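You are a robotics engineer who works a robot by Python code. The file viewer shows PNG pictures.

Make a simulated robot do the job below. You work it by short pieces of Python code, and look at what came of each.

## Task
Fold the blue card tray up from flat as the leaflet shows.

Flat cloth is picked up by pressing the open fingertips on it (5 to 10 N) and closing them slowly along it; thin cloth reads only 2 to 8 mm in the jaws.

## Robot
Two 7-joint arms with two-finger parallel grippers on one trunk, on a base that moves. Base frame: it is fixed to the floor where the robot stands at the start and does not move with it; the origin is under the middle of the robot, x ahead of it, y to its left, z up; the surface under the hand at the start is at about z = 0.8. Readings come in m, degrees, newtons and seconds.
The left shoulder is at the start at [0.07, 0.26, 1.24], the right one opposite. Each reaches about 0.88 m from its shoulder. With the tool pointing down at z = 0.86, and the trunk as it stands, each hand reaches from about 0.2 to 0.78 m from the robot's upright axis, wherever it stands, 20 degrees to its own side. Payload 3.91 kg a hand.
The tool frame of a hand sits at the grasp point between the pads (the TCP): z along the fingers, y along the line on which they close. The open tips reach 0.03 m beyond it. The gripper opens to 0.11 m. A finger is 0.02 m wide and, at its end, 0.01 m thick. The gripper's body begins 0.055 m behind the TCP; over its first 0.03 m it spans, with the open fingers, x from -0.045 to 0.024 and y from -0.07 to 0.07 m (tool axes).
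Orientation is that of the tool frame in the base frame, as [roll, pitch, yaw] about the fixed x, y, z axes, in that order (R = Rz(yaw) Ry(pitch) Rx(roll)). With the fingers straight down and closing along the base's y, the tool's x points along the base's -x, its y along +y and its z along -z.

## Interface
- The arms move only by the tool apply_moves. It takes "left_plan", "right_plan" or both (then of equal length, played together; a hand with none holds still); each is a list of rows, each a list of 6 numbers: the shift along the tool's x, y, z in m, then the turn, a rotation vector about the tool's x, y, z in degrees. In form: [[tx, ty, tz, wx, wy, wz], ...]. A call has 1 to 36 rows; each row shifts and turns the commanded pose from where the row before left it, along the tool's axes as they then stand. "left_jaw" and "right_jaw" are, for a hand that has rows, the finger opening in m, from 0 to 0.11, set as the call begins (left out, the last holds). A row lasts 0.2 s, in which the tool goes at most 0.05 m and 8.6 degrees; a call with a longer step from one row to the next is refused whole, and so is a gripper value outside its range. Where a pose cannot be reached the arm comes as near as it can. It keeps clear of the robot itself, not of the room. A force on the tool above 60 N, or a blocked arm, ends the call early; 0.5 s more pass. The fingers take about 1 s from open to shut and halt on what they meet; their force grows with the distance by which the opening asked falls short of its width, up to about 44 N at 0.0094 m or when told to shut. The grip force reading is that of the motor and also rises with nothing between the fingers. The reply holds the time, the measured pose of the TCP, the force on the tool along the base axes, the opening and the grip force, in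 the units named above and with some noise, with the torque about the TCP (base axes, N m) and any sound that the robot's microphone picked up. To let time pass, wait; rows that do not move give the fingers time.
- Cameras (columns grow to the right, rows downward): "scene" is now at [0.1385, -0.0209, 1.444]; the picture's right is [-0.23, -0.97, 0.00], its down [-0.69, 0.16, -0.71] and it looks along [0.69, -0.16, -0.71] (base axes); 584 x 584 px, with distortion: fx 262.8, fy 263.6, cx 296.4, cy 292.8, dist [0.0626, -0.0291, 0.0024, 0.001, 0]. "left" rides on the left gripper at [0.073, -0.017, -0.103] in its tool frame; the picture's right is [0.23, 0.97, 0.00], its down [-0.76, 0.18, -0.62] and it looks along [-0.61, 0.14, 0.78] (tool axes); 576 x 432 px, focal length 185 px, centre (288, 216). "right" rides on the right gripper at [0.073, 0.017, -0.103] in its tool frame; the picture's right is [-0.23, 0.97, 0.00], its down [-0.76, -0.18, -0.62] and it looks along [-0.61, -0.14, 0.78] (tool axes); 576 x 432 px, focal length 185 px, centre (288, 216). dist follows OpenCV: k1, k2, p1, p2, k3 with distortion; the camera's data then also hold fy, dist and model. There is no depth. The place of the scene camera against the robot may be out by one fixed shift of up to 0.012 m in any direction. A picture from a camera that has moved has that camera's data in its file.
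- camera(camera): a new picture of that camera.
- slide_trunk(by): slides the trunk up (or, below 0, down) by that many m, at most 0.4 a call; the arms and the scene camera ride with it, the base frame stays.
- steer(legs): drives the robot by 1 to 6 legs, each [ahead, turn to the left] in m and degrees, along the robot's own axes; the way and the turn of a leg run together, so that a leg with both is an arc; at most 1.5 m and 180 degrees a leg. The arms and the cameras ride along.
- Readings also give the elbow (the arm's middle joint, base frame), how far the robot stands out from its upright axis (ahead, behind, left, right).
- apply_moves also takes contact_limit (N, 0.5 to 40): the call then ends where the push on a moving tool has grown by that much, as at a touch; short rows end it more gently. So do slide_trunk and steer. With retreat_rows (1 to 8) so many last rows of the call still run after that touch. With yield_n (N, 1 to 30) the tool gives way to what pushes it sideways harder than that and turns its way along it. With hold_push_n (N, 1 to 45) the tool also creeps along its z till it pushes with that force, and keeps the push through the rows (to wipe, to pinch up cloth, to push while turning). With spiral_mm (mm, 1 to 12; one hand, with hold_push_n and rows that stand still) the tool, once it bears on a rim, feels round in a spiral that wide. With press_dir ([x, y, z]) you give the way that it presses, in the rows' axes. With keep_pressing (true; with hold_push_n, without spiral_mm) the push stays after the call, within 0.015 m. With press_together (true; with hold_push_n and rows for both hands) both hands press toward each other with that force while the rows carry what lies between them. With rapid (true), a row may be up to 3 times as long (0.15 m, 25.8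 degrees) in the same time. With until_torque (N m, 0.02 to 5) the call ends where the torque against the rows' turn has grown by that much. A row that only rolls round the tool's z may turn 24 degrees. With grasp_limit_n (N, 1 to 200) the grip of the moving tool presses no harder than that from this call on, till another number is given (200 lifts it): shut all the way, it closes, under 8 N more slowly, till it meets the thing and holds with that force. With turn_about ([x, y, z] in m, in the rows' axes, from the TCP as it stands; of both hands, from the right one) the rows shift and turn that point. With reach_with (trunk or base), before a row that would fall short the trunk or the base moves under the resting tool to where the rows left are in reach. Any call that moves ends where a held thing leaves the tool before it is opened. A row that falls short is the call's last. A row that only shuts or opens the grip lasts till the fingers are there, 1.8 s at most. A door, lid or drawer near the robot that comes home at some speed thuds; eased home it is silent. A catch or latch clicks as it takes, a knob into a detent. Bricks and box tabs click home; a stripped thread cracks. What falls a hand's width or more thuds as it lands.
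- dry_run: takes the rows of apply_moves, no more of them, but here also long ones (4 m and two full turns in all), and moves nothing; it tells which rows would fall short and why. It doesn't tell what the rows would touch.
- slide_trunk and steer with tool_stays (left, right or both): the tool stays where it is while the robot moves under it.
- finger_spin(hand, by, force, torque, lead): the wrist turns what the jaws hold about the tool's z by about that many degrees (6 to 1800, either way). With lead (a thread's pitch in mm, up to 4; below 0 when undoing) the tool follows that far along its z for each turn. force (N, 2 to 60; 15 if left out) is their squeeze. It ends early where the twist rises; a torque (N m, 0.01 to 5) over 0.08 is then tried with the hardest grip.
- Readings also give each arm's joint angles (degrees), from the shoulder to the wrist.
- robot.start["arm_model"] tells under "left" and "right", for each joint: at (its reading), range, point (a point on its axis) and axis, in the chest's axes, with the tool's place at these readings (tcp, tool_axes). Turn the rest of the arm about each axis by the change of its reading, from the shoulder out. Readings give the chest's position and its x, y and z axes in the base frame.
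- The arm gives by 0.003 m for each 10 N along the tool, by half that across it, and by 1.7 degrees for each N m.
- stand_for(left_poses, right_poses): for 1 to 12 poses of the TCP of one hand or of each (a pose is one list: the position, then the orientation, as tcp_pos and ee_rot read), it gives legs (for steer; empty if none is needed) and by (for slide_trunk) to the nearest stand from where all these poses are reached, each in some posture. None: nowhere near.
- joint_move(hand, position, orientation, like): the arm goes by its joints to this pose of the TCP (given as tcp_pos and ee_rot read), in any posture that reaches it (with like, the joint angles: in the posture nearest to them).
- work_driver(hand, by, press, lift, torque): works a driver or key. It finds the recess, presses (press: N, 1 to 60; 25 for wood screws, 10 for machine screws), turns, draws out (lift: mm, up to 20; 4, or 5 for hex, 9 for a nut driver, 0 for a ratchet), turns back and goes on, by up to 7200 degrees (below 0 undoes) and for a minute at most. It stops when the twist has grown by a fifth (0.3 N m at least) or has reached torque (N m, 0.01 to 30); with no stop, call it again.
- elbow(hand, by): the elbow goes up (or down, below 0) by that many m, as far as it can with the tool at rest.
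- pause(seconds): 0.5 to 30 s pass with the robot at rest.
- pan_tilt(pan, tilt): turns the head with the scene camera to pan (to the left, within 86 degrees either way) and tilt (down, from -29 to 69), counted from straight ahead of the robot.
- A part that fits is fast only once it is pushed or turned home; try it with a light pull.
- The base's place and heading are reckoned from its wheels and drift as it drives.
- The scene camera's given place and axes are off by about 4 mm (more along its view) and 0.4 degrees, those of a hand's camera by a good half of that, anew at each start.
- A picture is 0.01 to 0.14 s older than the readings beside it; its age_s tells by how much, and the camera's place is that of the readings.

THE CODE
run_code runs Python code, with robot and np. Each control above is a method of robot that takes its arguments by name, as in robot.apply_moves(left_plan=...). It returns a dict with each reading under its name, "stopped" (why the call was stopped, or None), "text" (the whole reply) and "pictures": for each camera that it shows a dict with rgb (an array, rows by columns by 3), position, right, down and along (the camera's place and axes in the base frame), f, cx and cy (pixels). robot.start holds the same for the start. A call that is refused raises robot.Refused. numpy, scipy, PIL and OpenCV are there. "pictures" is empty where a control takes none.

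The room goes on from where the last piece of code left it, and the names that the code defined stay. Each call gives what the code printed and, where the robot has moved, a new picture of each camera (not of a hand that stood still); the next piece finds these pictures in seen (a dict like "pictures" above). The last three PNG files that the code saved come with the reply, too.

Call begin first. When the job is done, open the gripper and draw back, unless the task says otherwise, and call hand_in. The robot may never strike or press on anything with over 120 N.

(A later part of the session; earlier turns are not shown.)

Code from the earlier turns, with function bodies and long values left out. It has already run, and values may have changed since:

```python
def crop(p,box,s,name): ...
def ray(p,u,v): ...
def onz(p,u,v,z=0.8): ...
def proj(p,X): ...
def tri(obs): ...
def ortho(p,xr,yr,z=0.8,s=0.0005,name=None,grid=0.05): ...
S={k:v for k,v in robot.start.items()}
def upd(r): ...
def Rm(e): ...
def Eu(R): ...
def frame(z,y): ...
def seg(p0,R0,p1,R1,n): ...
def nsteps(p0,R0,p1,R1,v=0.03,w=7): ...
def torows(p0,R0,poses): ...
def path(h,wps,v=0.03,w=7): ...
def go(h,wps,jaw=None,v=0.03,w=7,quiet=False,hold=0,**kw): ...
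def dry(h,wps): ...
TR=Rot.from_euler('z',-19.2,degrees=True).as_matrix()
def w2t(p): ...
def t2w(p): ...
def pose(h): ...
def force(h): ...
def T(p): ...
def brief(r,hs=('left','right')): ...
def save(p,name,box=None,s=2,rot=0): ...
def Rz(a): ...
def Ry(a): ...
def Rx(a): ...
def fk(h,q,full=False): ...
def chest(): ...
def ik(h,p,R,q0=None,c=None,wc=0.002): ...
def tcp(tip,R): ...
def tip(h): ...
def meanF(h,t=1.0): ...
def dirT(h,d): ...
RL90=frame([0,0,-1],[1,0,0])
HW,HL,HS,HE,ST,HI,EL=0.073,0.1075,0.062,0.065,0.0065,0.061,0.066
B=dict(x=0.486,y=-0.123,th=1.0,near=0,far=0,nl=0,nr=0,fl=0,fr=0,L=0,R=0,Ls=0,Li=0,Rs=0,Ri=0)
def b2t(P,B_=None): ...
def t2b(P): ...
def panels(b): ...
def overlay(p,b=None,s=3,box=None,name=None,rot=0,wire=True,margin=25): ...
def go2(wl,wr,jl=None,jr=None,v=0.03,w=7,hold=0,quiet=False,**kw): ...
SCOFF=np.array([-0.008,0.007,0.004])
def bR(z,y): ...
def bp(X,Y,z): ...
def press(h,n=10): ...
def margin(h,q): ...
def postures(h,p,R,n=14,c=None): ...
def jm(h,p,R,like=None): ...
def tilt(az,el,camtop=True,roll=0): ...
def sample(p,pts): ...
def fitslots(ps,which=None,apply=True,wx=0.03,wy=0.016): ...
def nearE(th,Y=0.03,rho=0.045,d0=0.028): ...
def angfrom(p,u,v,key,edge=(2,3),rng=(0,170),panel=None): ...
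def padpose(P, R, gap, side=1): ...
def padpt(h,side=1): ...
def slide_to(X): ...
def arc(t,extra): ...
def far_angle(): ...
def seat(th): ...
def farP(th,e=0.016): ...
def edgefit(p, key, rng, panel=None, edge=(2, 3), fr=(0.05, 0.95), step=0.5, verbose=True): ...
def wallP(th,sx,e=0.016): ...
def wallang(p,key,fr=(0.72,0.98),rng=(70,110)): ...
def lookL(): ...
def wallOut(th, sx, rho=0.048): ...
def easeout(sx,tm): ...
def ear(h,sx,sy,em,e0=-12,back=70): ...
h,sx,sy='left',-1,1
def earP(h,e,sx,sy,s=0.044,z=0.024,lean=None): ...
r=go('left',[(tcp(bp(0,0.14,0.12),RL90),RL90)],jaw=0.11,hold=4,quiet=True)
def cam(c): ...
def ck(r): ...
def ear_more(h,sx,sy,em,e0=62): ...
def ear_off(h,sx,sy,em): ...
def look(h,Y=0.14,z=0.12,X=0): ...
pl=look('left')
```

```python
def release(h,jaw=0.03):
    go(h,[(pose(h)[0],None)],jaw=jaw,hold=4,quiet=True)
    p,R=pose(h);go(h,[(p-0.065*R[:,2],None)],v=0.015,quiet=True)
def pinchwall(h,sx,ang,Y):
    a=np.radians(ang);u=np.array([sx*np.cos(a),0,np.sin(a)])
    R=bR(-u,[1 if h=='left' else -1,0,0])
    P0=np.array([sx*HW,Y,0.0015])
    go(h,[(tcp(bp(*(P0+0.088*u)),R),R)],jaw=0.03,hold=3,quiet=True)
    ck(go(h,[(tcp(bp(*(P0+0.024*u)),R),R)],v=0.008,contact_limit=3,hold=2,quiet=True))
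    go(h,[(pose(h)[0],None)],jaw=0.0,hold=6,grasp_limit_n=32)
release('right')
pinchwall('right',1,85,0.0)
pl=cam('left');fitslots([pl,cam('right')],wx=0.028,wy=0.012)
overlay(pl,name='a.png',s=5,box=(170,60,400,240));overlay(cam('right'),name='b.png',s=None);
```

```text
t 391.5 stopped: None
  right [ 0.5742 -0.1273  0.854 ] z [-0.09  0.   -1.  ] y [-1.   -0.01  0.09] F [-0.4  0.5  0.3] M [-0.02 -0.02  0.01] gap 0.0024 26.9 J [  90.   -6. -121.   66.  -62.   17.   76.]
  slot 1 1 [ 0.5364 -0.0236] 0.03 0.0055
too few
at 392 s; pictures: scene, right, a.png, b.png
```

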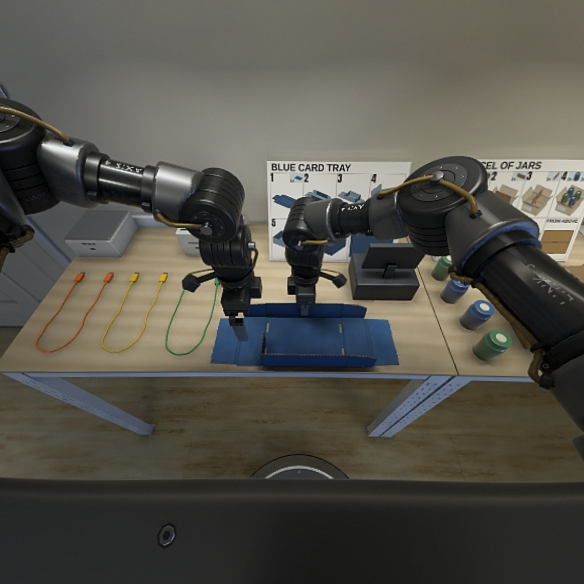

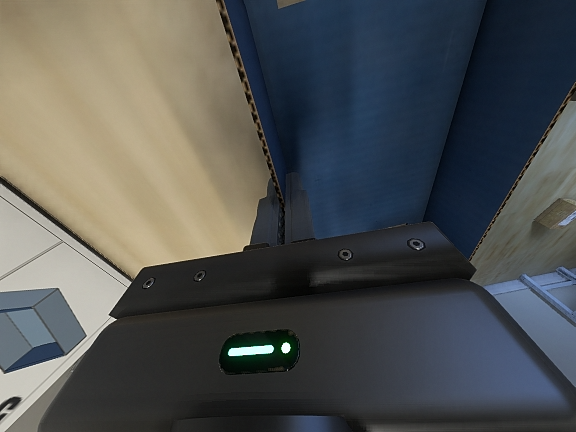

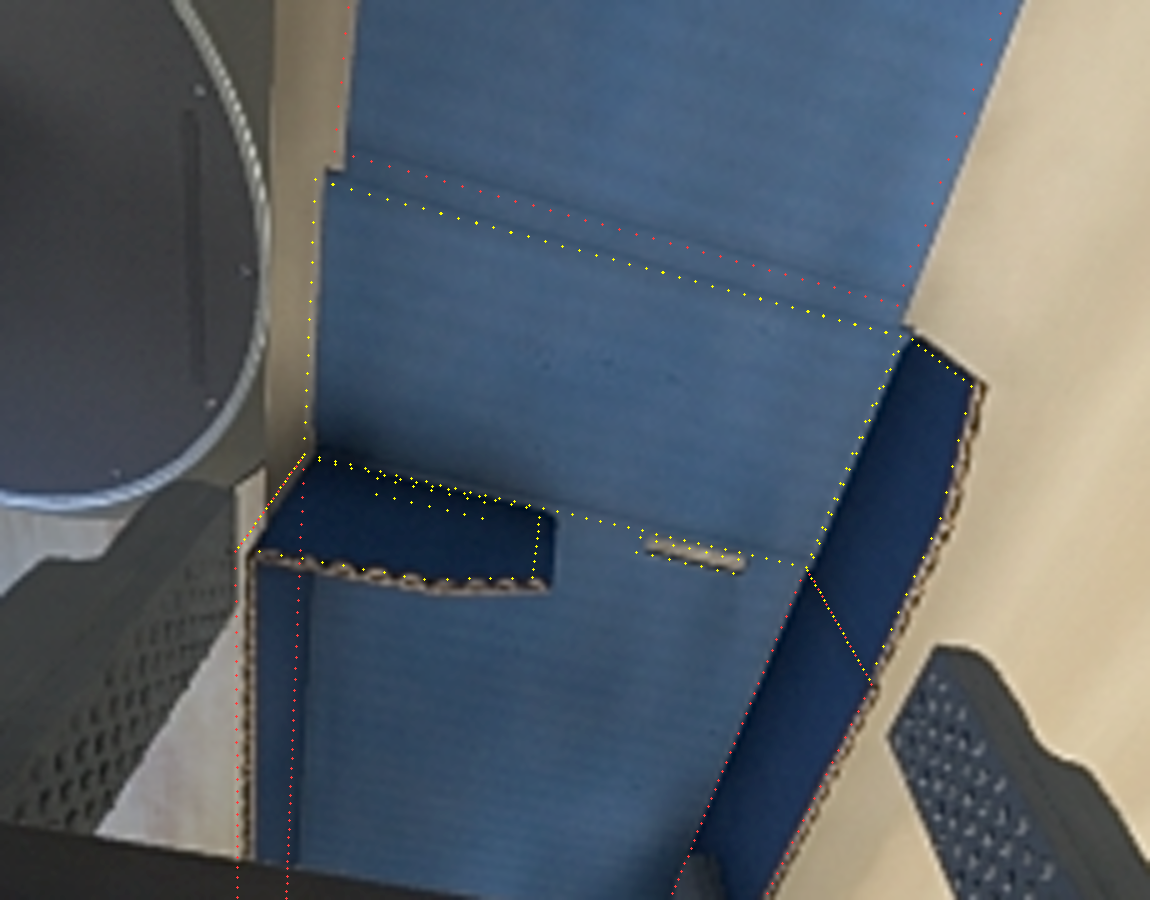

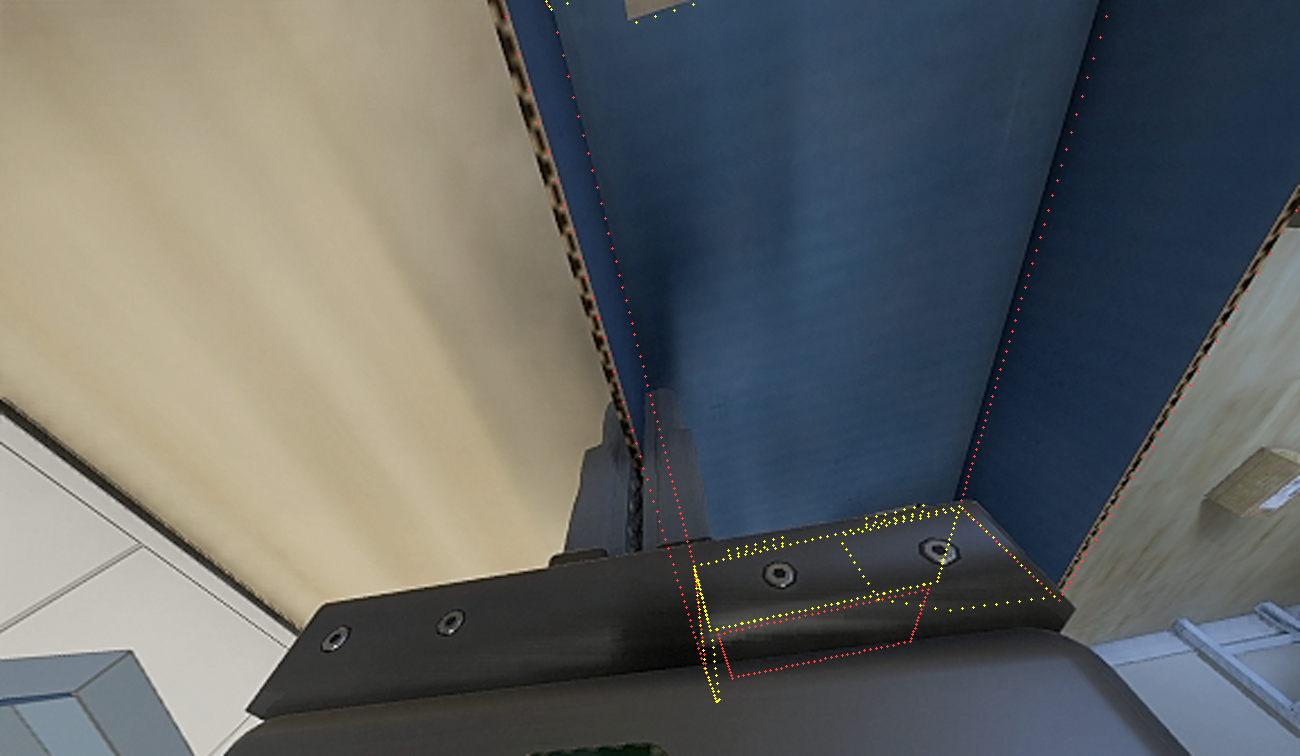

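```python
B.update(x=0.4988,y=-0.128,th=0.3)
def ear(h,sx,sy,em,e0=-17):
    p0,R0=earP(h,e0,sx,sy)
    go(h,[(p0+[0,0,0.065],R0)],jaw=0.0,hold=5,quiet=True)
    ck(go(h,[(p0,R0)],v=0.008,contact_limit=3,quiet=True))
    ck(go(h,[earP(h,e,sx,sy) for e in np.linspace(e0,25,10)],contact_limit=5,hold=1))
    ck(go(h,[earP(h,e,sx,sy) for e in np.linspace(30,em,20)],contact_limit=5,hold=4))
    ear_off(h,sx,sy,em)
dry('left',[earP('left',e,1,1) for e in (-17,10,40,60,80,100,133)])
ear('left',1,1,132)
pl=look('left');B['fl']=90;overlay(pl,name='a.png',s=5,box=(170,60,400,240));
```

```text
every row is in reach
t 398.9 stopped: None
  left [0.5686 0.0281 0.8546] z [-0.01 -0.   -1.  ] y [ 1.    0.   -0.01] F [ 1.7 -0.5  0.2] M [-0.01  0.01  0.02] gap 0.0001 30.9 J [  90.   15. -118.   87.  -62.    2.   72.]
t 403.9 stopped: None
  left [ 0.5286 -0.0281  0.8507] z [ 0.01 -0.42 -0.91] y [1.   0.01 0.  ] F [-0.3  1.8  0.4] M [ 0.04 -0.01 -0.02] gap 0.0001 30.3 J [  82.   26. -110.   99.  -44.   -2.   69.]
at 409 s; pictures: scene, left, a.png
```

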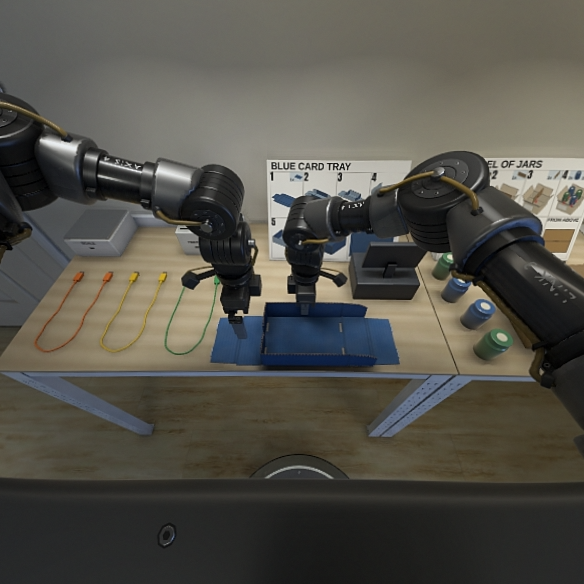

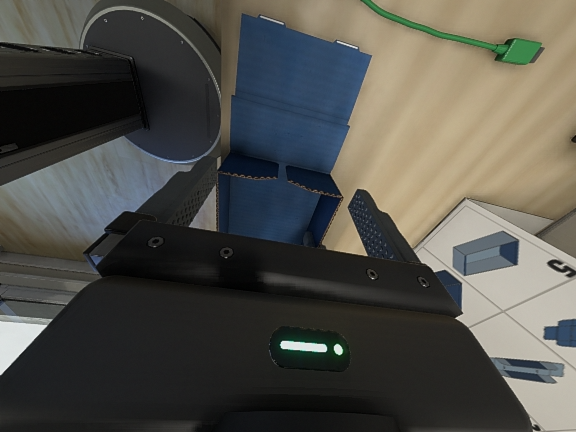

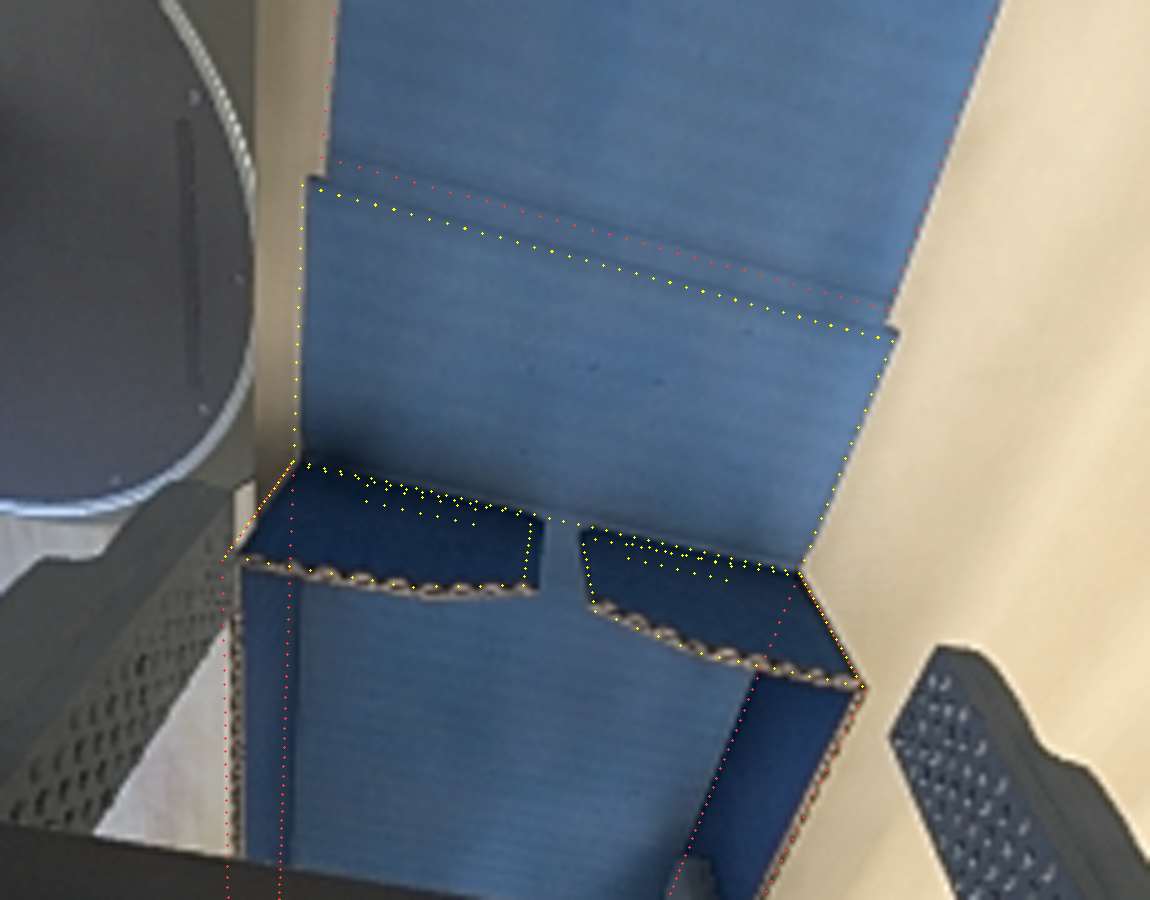

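```python
release('right')
pr=look('right');pl=cam('left');ps=cam('scene')
B['near']=91.5
overlay(pr,name='a.png',s=2.3,box=(0,0,576,330));save(ps,'b.png',(320,210,460,330),8)
fitslots([pr],which=[(-1,-1),(1,-1)],apply=False)
```

```text
slot -1 -1 [ 0.4614 -0.2312] 0.03 0.0055
  slot 1 -1 [ 0.5377 -0.2306] 0.03 0.005
fit [ 0.4988 -0.1279  0.4138] res 0.0004
at 414 s; pictures: scene, right, a.png, b.png
```

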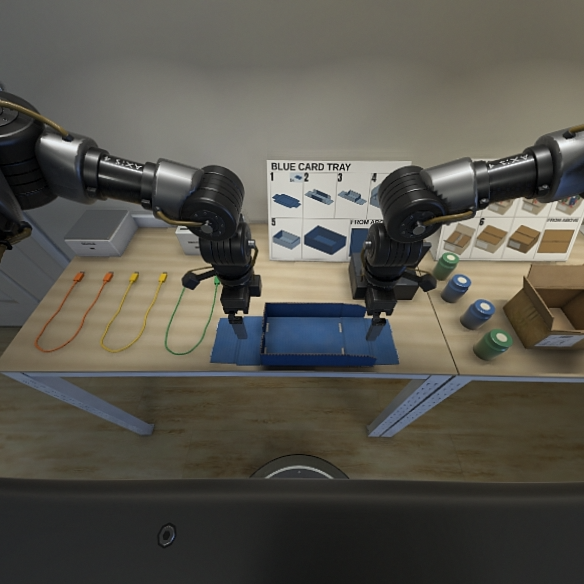

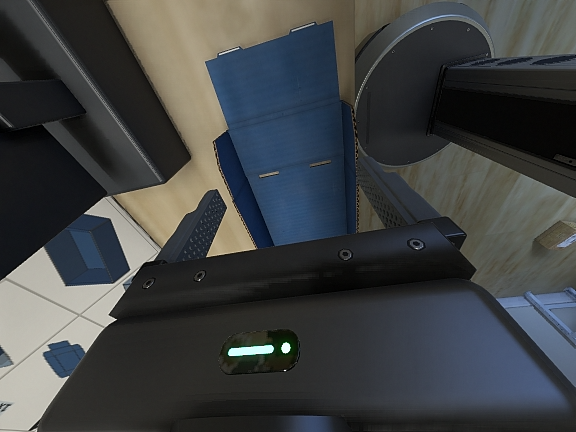

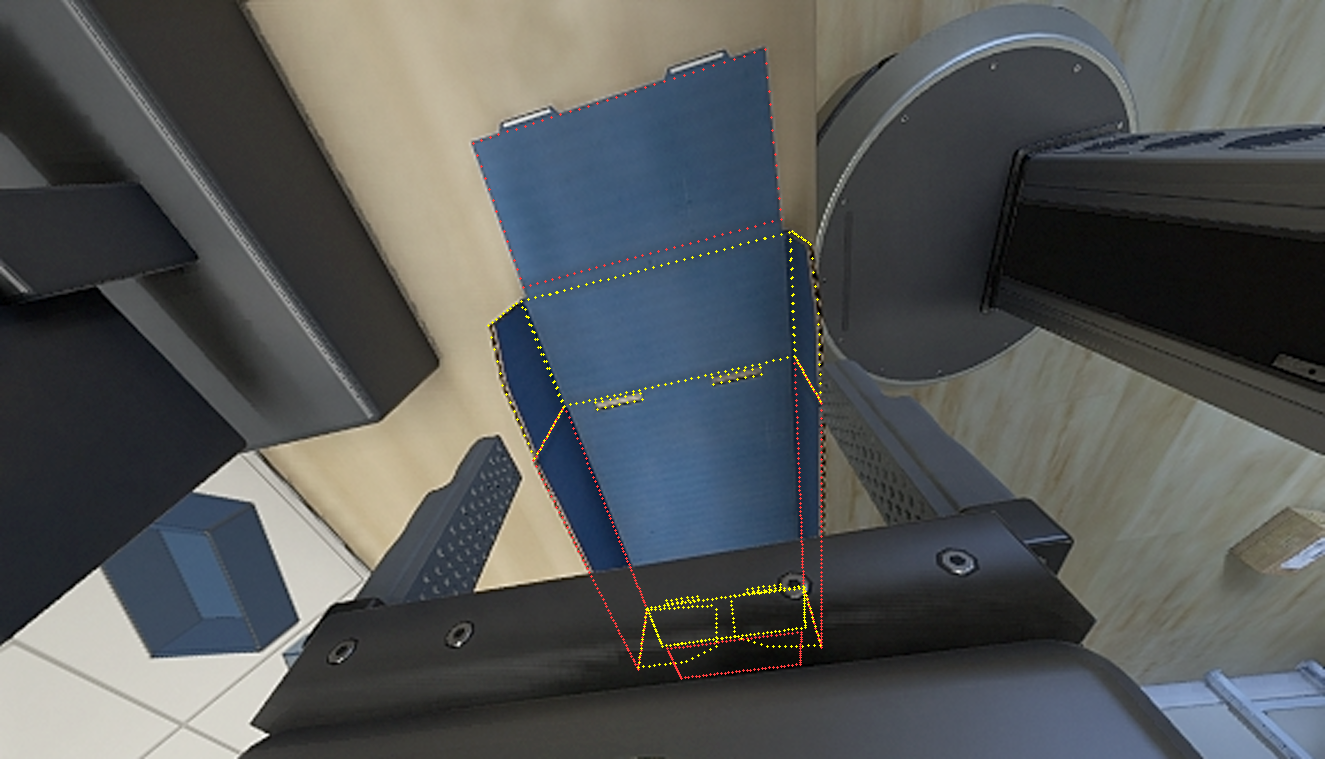

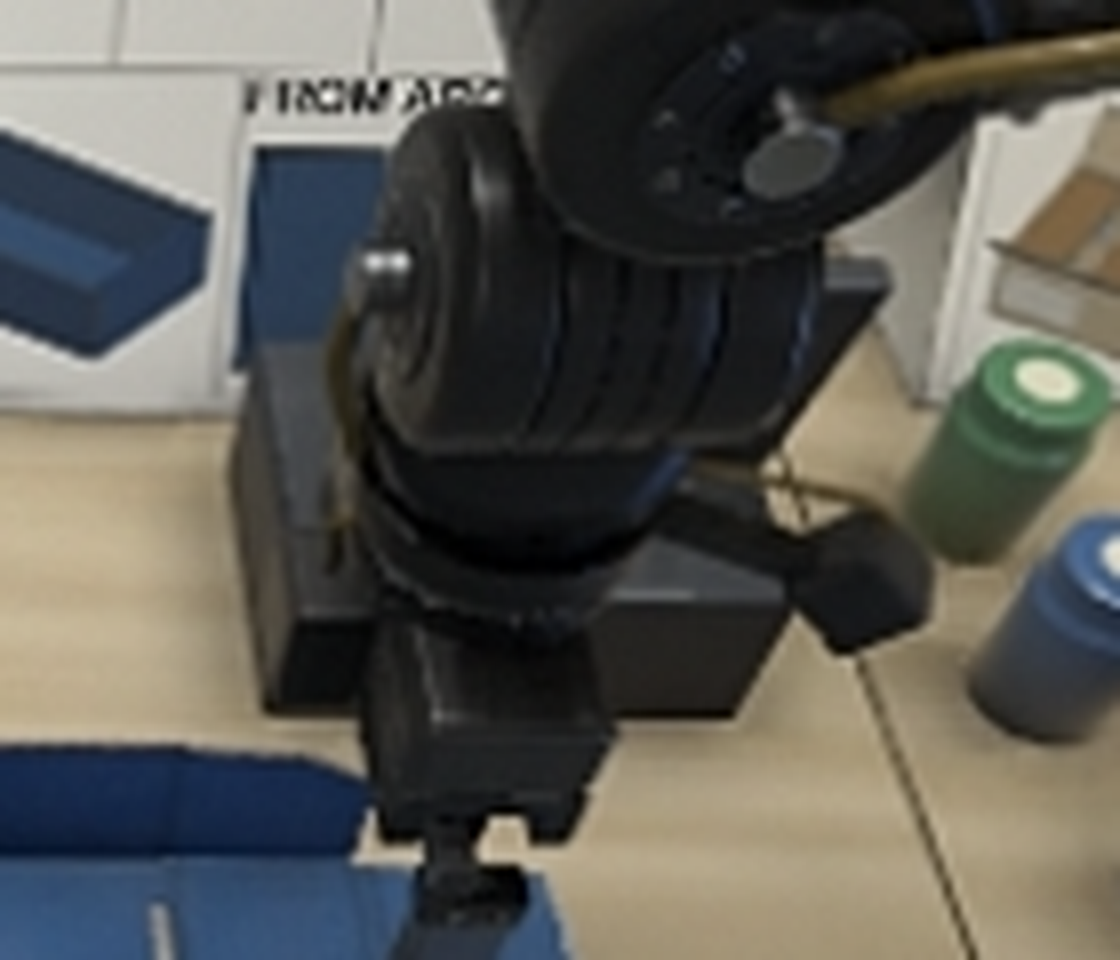

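```python
c0=onz(pr,190,159,0.8005);print('base corner',c0)
o,d=ray(pr,165,182);t=((c0-o)[:2]@d[:2])/(d[:2]@d[:2]);print('top',o+d*t)
pr2=look('right',Y=0.09,z=0.2,X=-0.06)
save(pr2,'a.png',(0,0,300,300),3.5)
```

```text
base corner [ 0.6388 -0.2763  0.8005]
top [ 0.6387 -0.2761  0.8679]
at 415 s; pictures: scene, right, a.png
```

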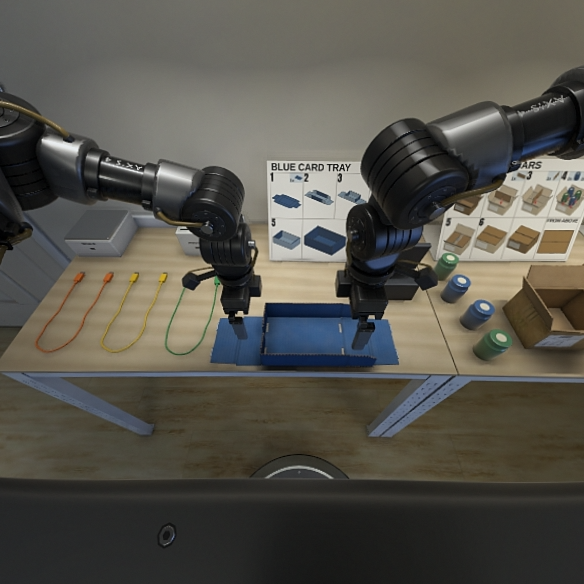

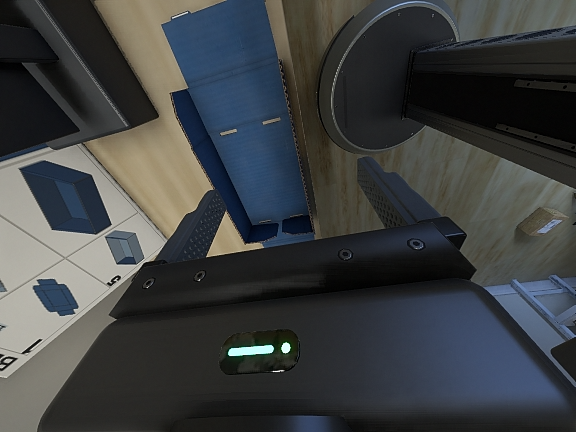

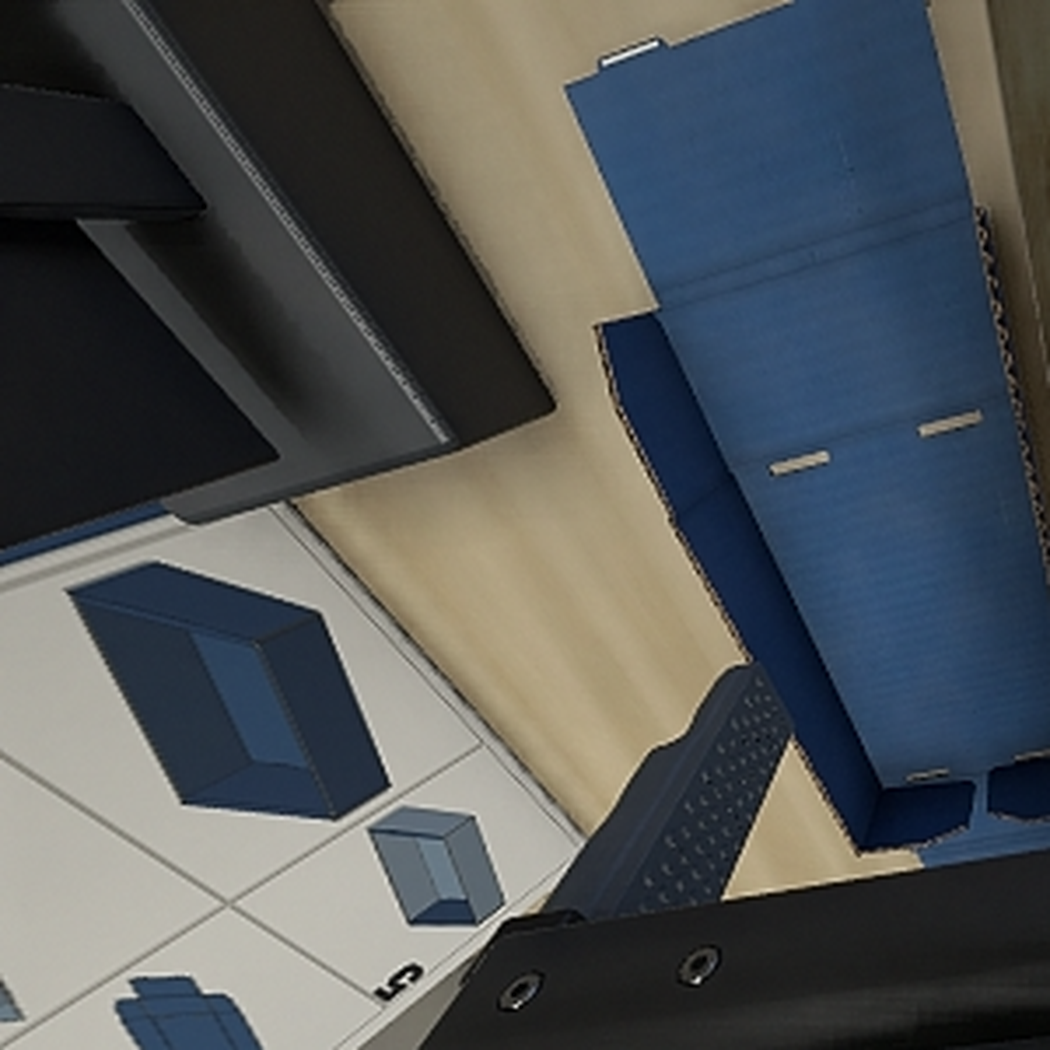

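```python
print(tri([(pr,106.5,194),(pr2,79.3,130.5)]))
pr=look('right',Y=0.16)
pinchwall('left',1,85,0.0)
pr=cam('right');fitslots([pr],which=[(-1,-1),(1,-1)])
overlay(pr,name='a.png',s=4,box=(150,0,430,240))
for e in(-17,0,25,50):print(e,earP('right',e,1,-1)[0])
dry('right',[earP('right',e,1,-1) for e in (-17,10,40,60,80,100,133)])
```

```text
(array([ 0.6705, -0.2894,  0.9029]), [np.float64(0.0007204234808363772), np.float64(0.0007204234808362793)])
t 425.0 stopped: None
  left [ 0.5781 -0.1277  0.8556] z [-0.08 -0.   -1.  ] y [ 1.    0.01 -0.08] F [-0.2  0.5  0.4] M [ 0.02  0.01 -0.04] gap 0.0023 27.1 J [  87.  -11. -120.   59.  -64.   17.   73.]
  slot -1 -1 [ 0.4646 -0.23  ] 0.03 0.005
  slot 1 -1 [ 0.5416 -0.2296] 0.03 0.005
fit [ 0.5025 -0.1268  0.3301] res 0.0007
-17 [ 0.6072 -0.2703  0.8545]
0 [ 0.5929 -0.2778  0.8545]
25 [ 0.5754 -0.2819  0.8545]
50 [ 0.5536 -0.2825  0.8536]
every row is in reach
at 425 s; pictures: scene, right, left, a.png
```

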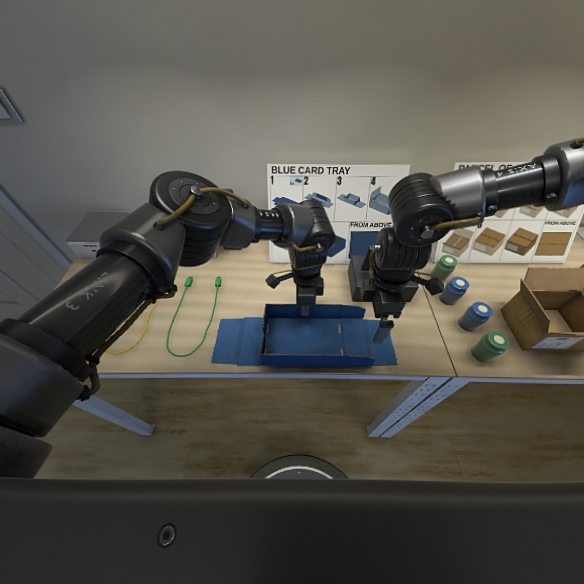

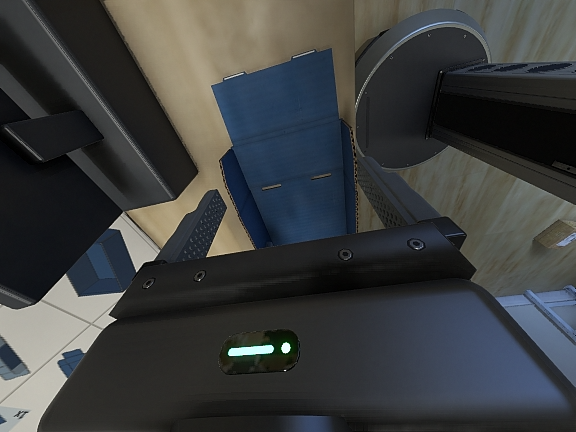

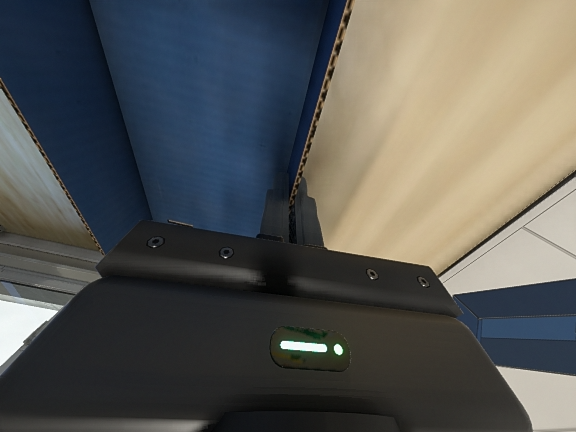

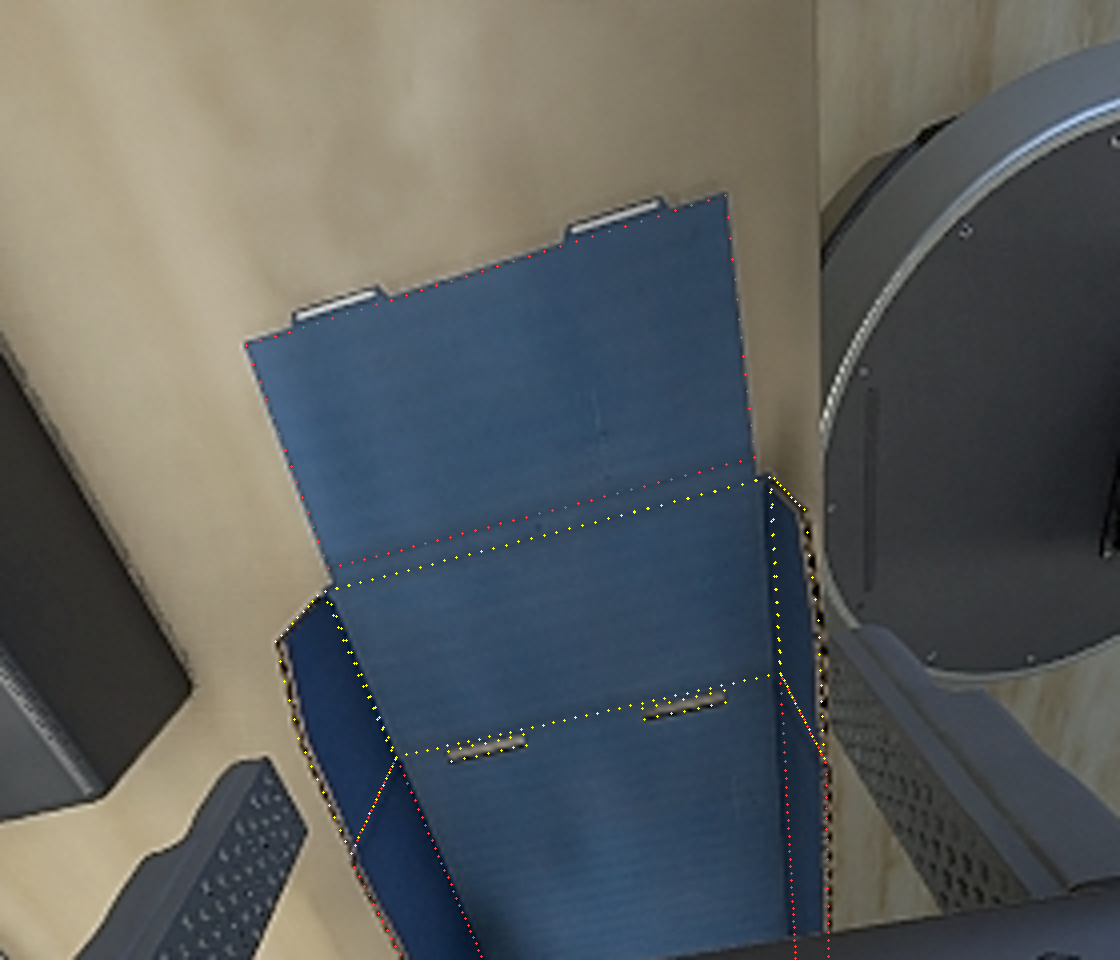

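```python
p,R=pose('left')
r=ck(go('left',[(p+[-0.032,0.006,0],None)],v=0.004,contact_limit=5,hold=2))
B['x']-=0.032;B['y']+=0.006
pr=look('right',Y=0.15);fitslots([pr],which=[(-1,-1),(1,-1)])
print(earP('right',-15,1,-1)[0])
ear('right',1,-1,132,e0=-15)
pr=look('right');B['fr']=90;overlay(pr,name='a.png',s=5,box=(170,60,400,240));
```

```text
t 427.4 stopped: None
  left [ 0.5471 -0.1232  0.8559] z [-0.08 -0.   -1.  ] y [ 1.    0.01 -0.08] F [-0.1 -0.3  0.2] M [-0.04  0.01  0.  ] gap 0.0023 26.7 J [  87.   -7. -117.   70.  -65.   11.   79.]
  slot -1 -1 [ 0.4328 -0.2248] 0.03 0.005
  slot 1 -1 [ 0.5098 -0.2241] 0.028 0.0045
fit [ 0.4704 -0.1214  0.5287] res 0.0007
[ 0.574  -0.2657  0.8545]
t 436.5 stopped: None
  right [ 0.5434 -0.2784  0.8536] z [ 0. -0. -1.] y [-1.   -0.01 -0.  ] F [ 1.1  0.6 -0.3] M [ 0.01 -0.02  0.  ] gap 0.0 0.0 J [  91.   18. -120.   96.  -61.   -2.   77.]
t 441.5 stopped: None
  right [ 0.5001 -0.2228  0.8526] z [ 0.    0.42 -0.91] y [-1.   -0.01 -0.01] F [ 0.9 -1.   0.3] M [-0.02 -0.01 -0.02] gap 0.0 0.0 J [  84.   30. -113.  107.  -42.   -6.   71.]
at 446 s; pictures: scene, right, left, a.png
```

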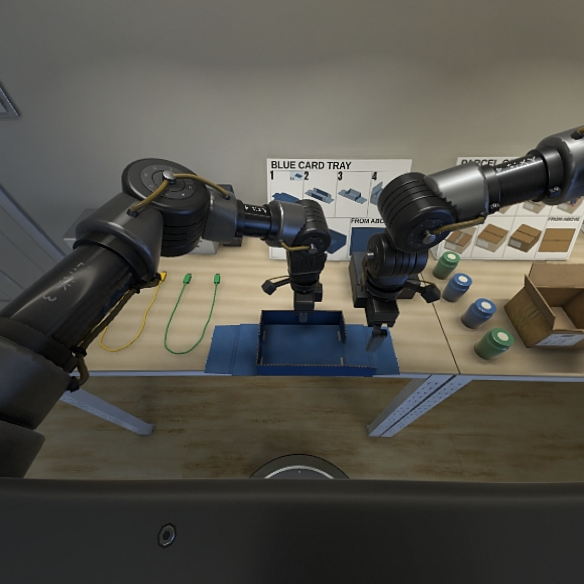

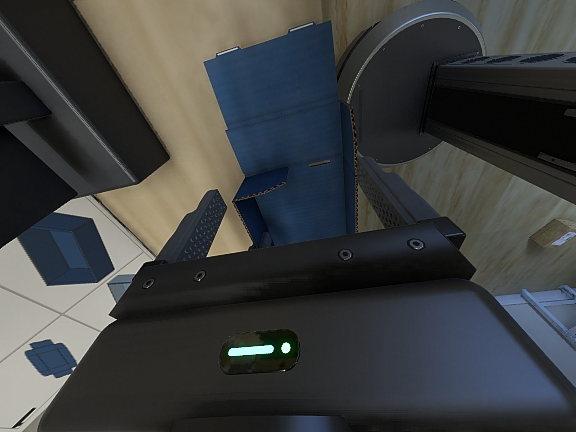

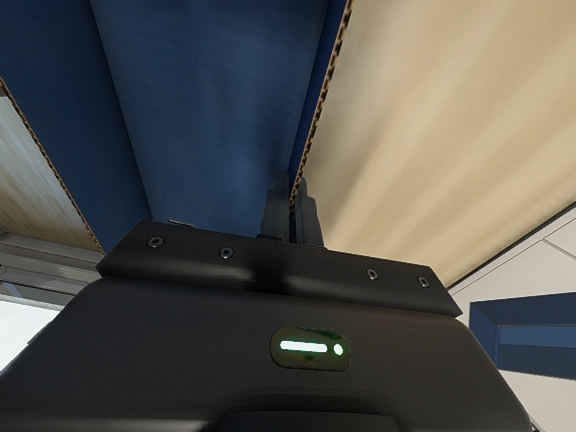

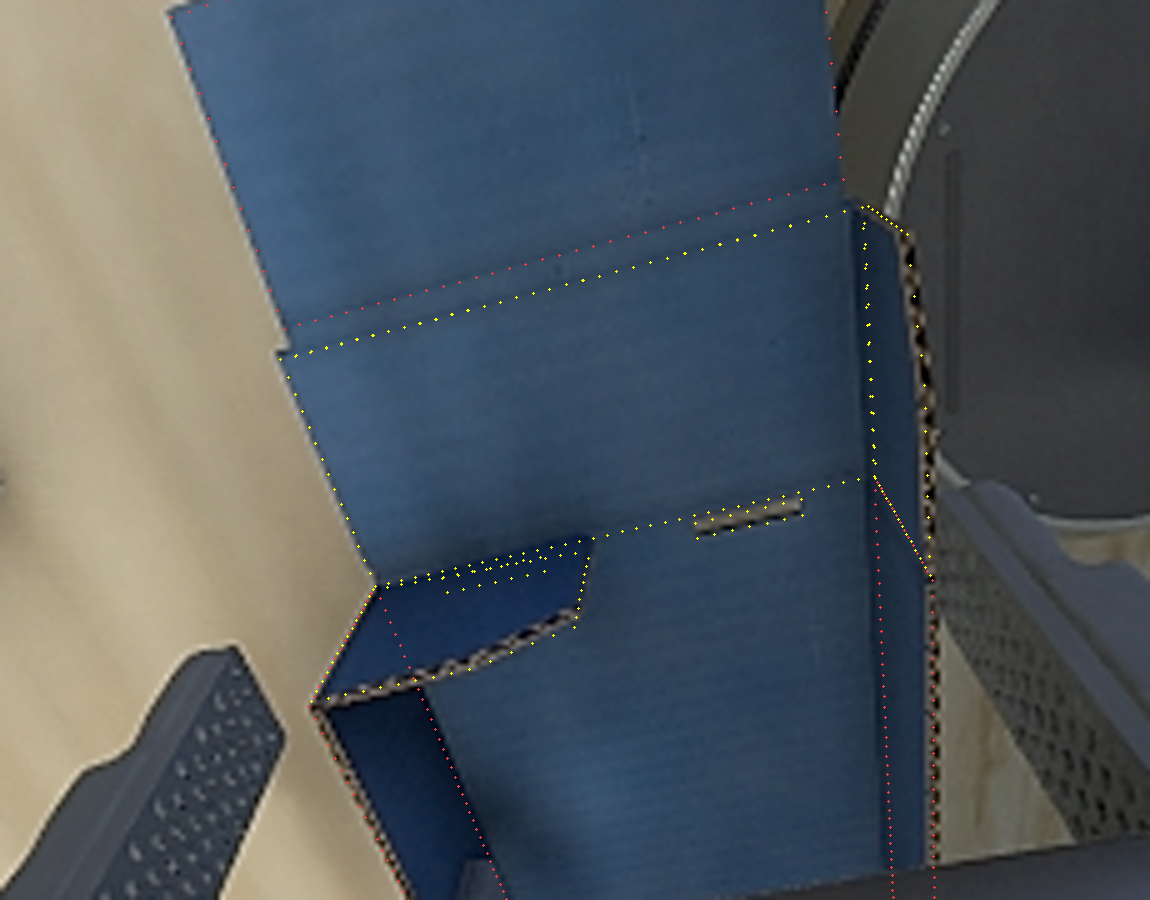

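```python
p,R=pose('left')
r=ck(go('left',[(p+[0.026,-0.008,0],None)],v=0.004,contact_limit=5,hold=2))
B['x']+=0.026;B['y']-=0.008
release('left')
pinchwall('left',-1,88.5,0.0)
pr=look('right',Y=0.14)
fitslots([pr],which=[(-1,-1)],apply=False)
overlay(pr,name='a.png',s=5,box=(170,60,400,240));
```

```text
t 448.1 stopped: None
  left [ 0.5728 -0.1313  0.8562] z [-0.08  0.   -1.  ] y [ 1.    0.01 -0.08] F [ 0.1 -0.4  0.3] M [ 0.   -0.01  0.02] gap 0.0023 27.7 J [  89.  -10. -118.   62.  -66.   16.   74.]
t 458.7 stopped: None
  left [ 0.4214 -0.1307  0.8557] z [ 0.02  0.   -1.  ] y [1.   0.01 0.02] F [ 1.   0.6 -1. ] M [-0.02 -0.01 -0.01] gap 0.0022 27.3 J [  88.   -6. -115.  103.  -67.   -9.  108.]
  slot -1 -1 [ 0.457  -0.2318] 0.03 0.005
too few
at 460 s; pictures: scene, right, left, a.png
```

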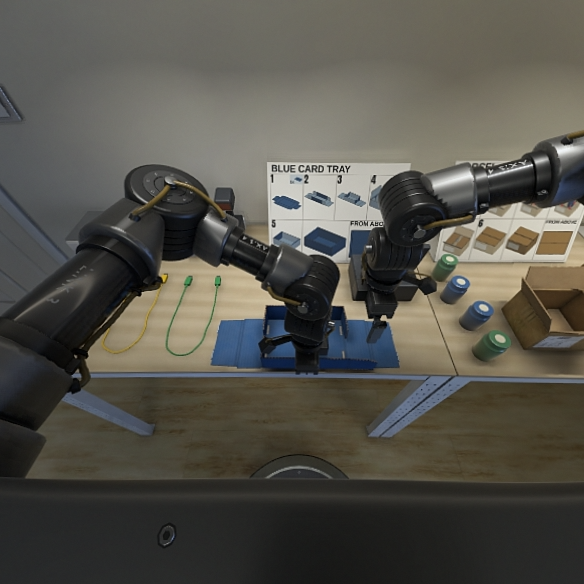

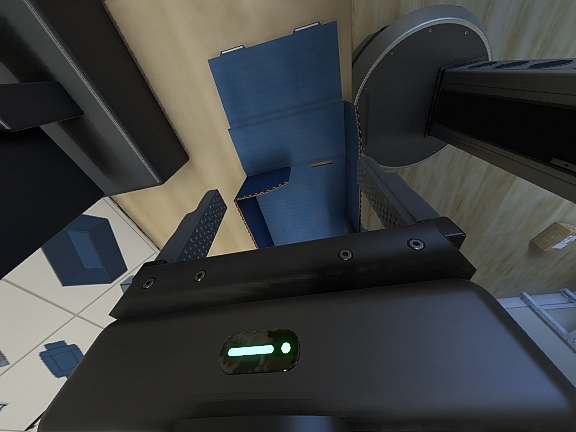

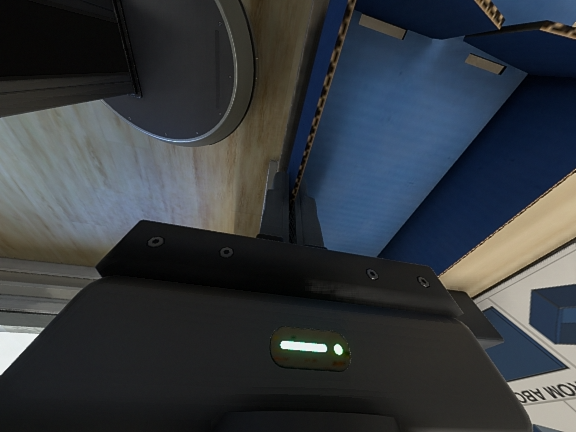

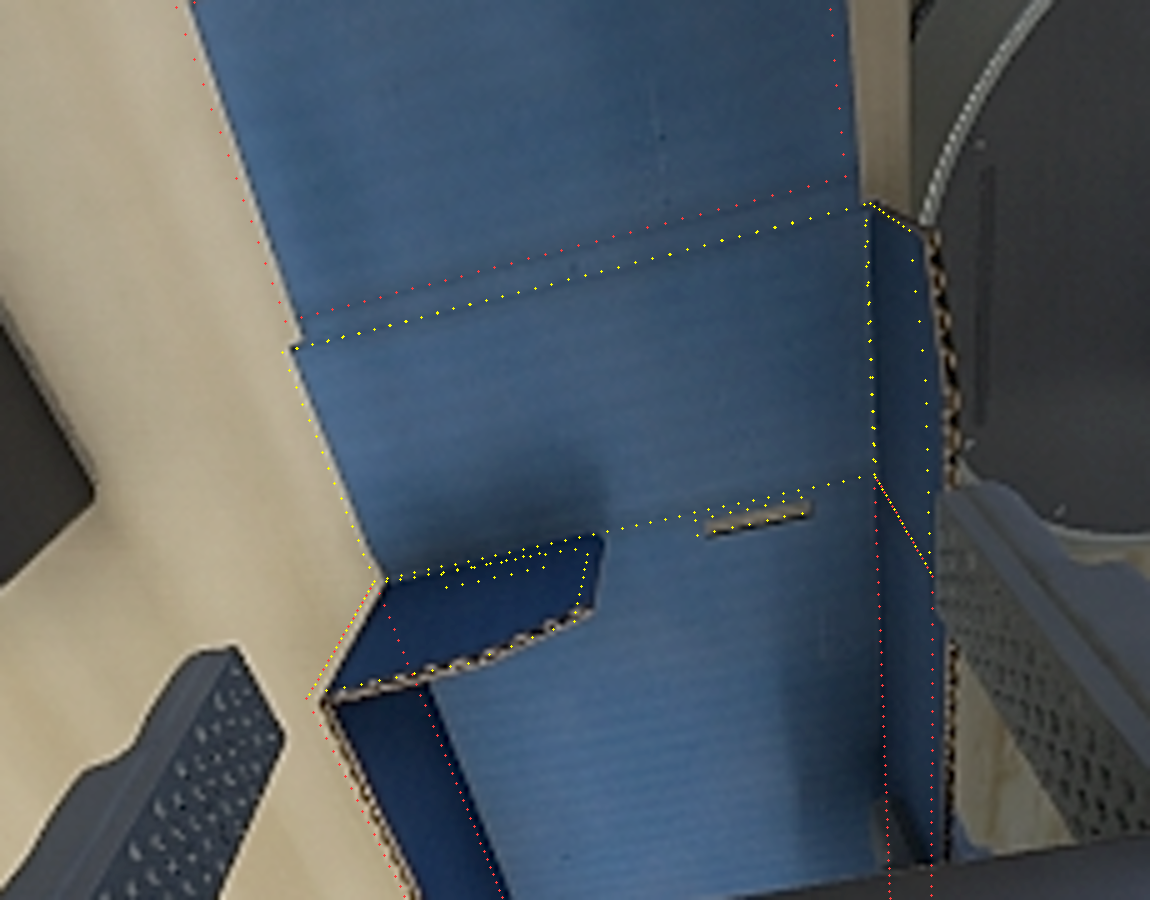

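```python
B.update(x=0.4945,y=-0.1286,th=0.2,near=88.5)
ear('right',-1,-1,134,e0=-14)
pr=look('right');B['nr']=90;overlay(pr,name='a.png',s=5,box=(170,60,400,240));
```

```text
t 468.9 stopped: None
  right [ 0.4237 -0.2832  0.8546] z [-0. -0. -1.] y [-1. -0.  0.] F [-1.5 -0.7 -1.9] M [-0.02  0.    0.  ] gap 0.0 0.2 J [  90.   21. -120.  121.  -64.  -15.   97.]
t 473.9 stopped: None
  right [ 0.4638 -0.2299  0.8516] z [ 0.01  0.42 -0.91] y [-1.   -0.01 -0.01] F [ 0.3 -1.1  0.5] M [-0.03  0.01  0.  ] gap 0.0 0.0 J [  81.   32. -112.  114.  -43.  -12.   73.]
at 479 s; pictures: scene, a.png
```

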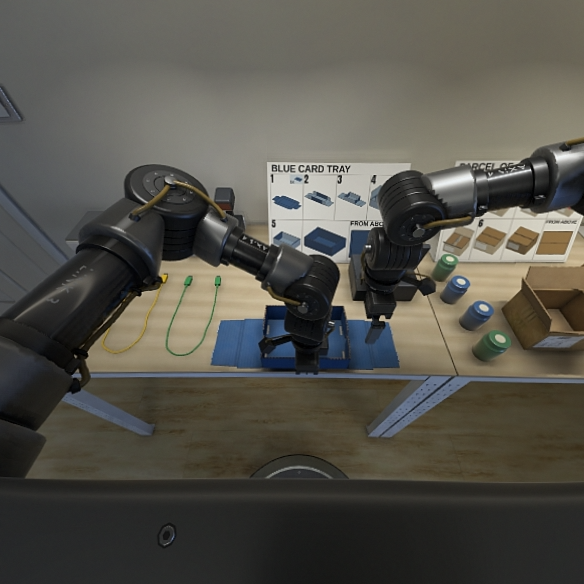

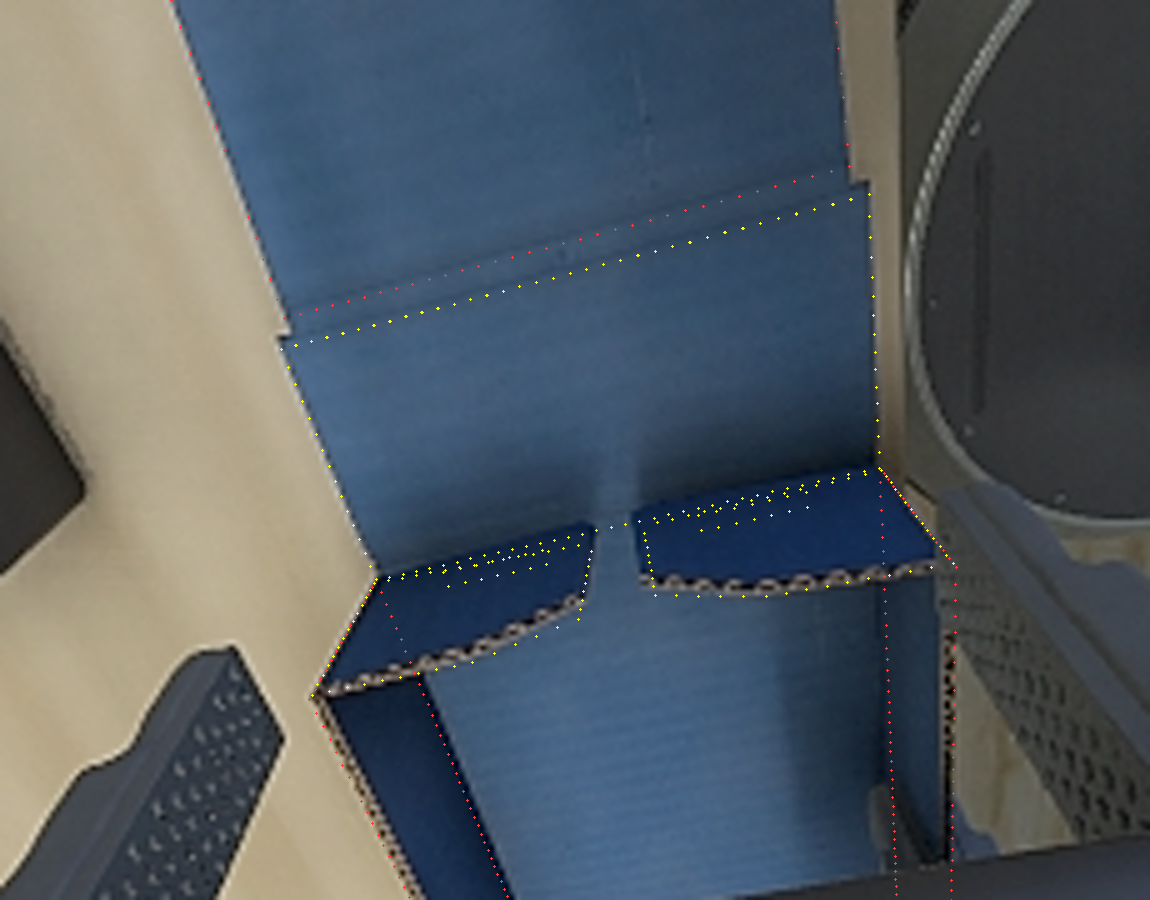

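```python
release('left')
pl=look('left',Y=0.14)
def hold(h,Y,lean=10,n=22,jaw=0.05):
    sy=1 if h=='left' else -1;l=np.radians(lean)
    R=bR([0,-sy*np.sin(l),-np.cos(l)],[sy,0,0])
    go(h,[(tcp(bp(0,Y,0.10),R),R)],jaw=jaw,hold=3,quiet=True)
    go(h,[(tcp(bp(0,Y,0.02),R),R)],hold=1,quiet=True)
    go(h,[(tcp(bp(0,Y,-0.003),R),R)],v=0.002,contact_limit=3,quiet=True)
    press(h,n)
hold('right',-0.04,lean=15)
pl=cam('left');pr=cam('right')
fitslots([pr],which=[(-1,-1),(1,-1)],wx=0.028,wy=0.012)
overlay(pl,name='a.png',s=5,box=(170,0,400,230));overlay(pr,name='b.png',s=None);
```

```text
t 491.5 stopped: None
  right [ 0.4942 -0.1748  0.8341] z [ 0.    0.26 -0.97] y [-1. -0. -0.] F [-0.6 -3.3 22.3] M [-0.1   0.13  0.05] gap 0.0502 0.1 J [  81.   17. -110.  100.  -54.  -10.   80.]
too few
at 492 s; pictures: scene, right, left, a.png, b.png
```

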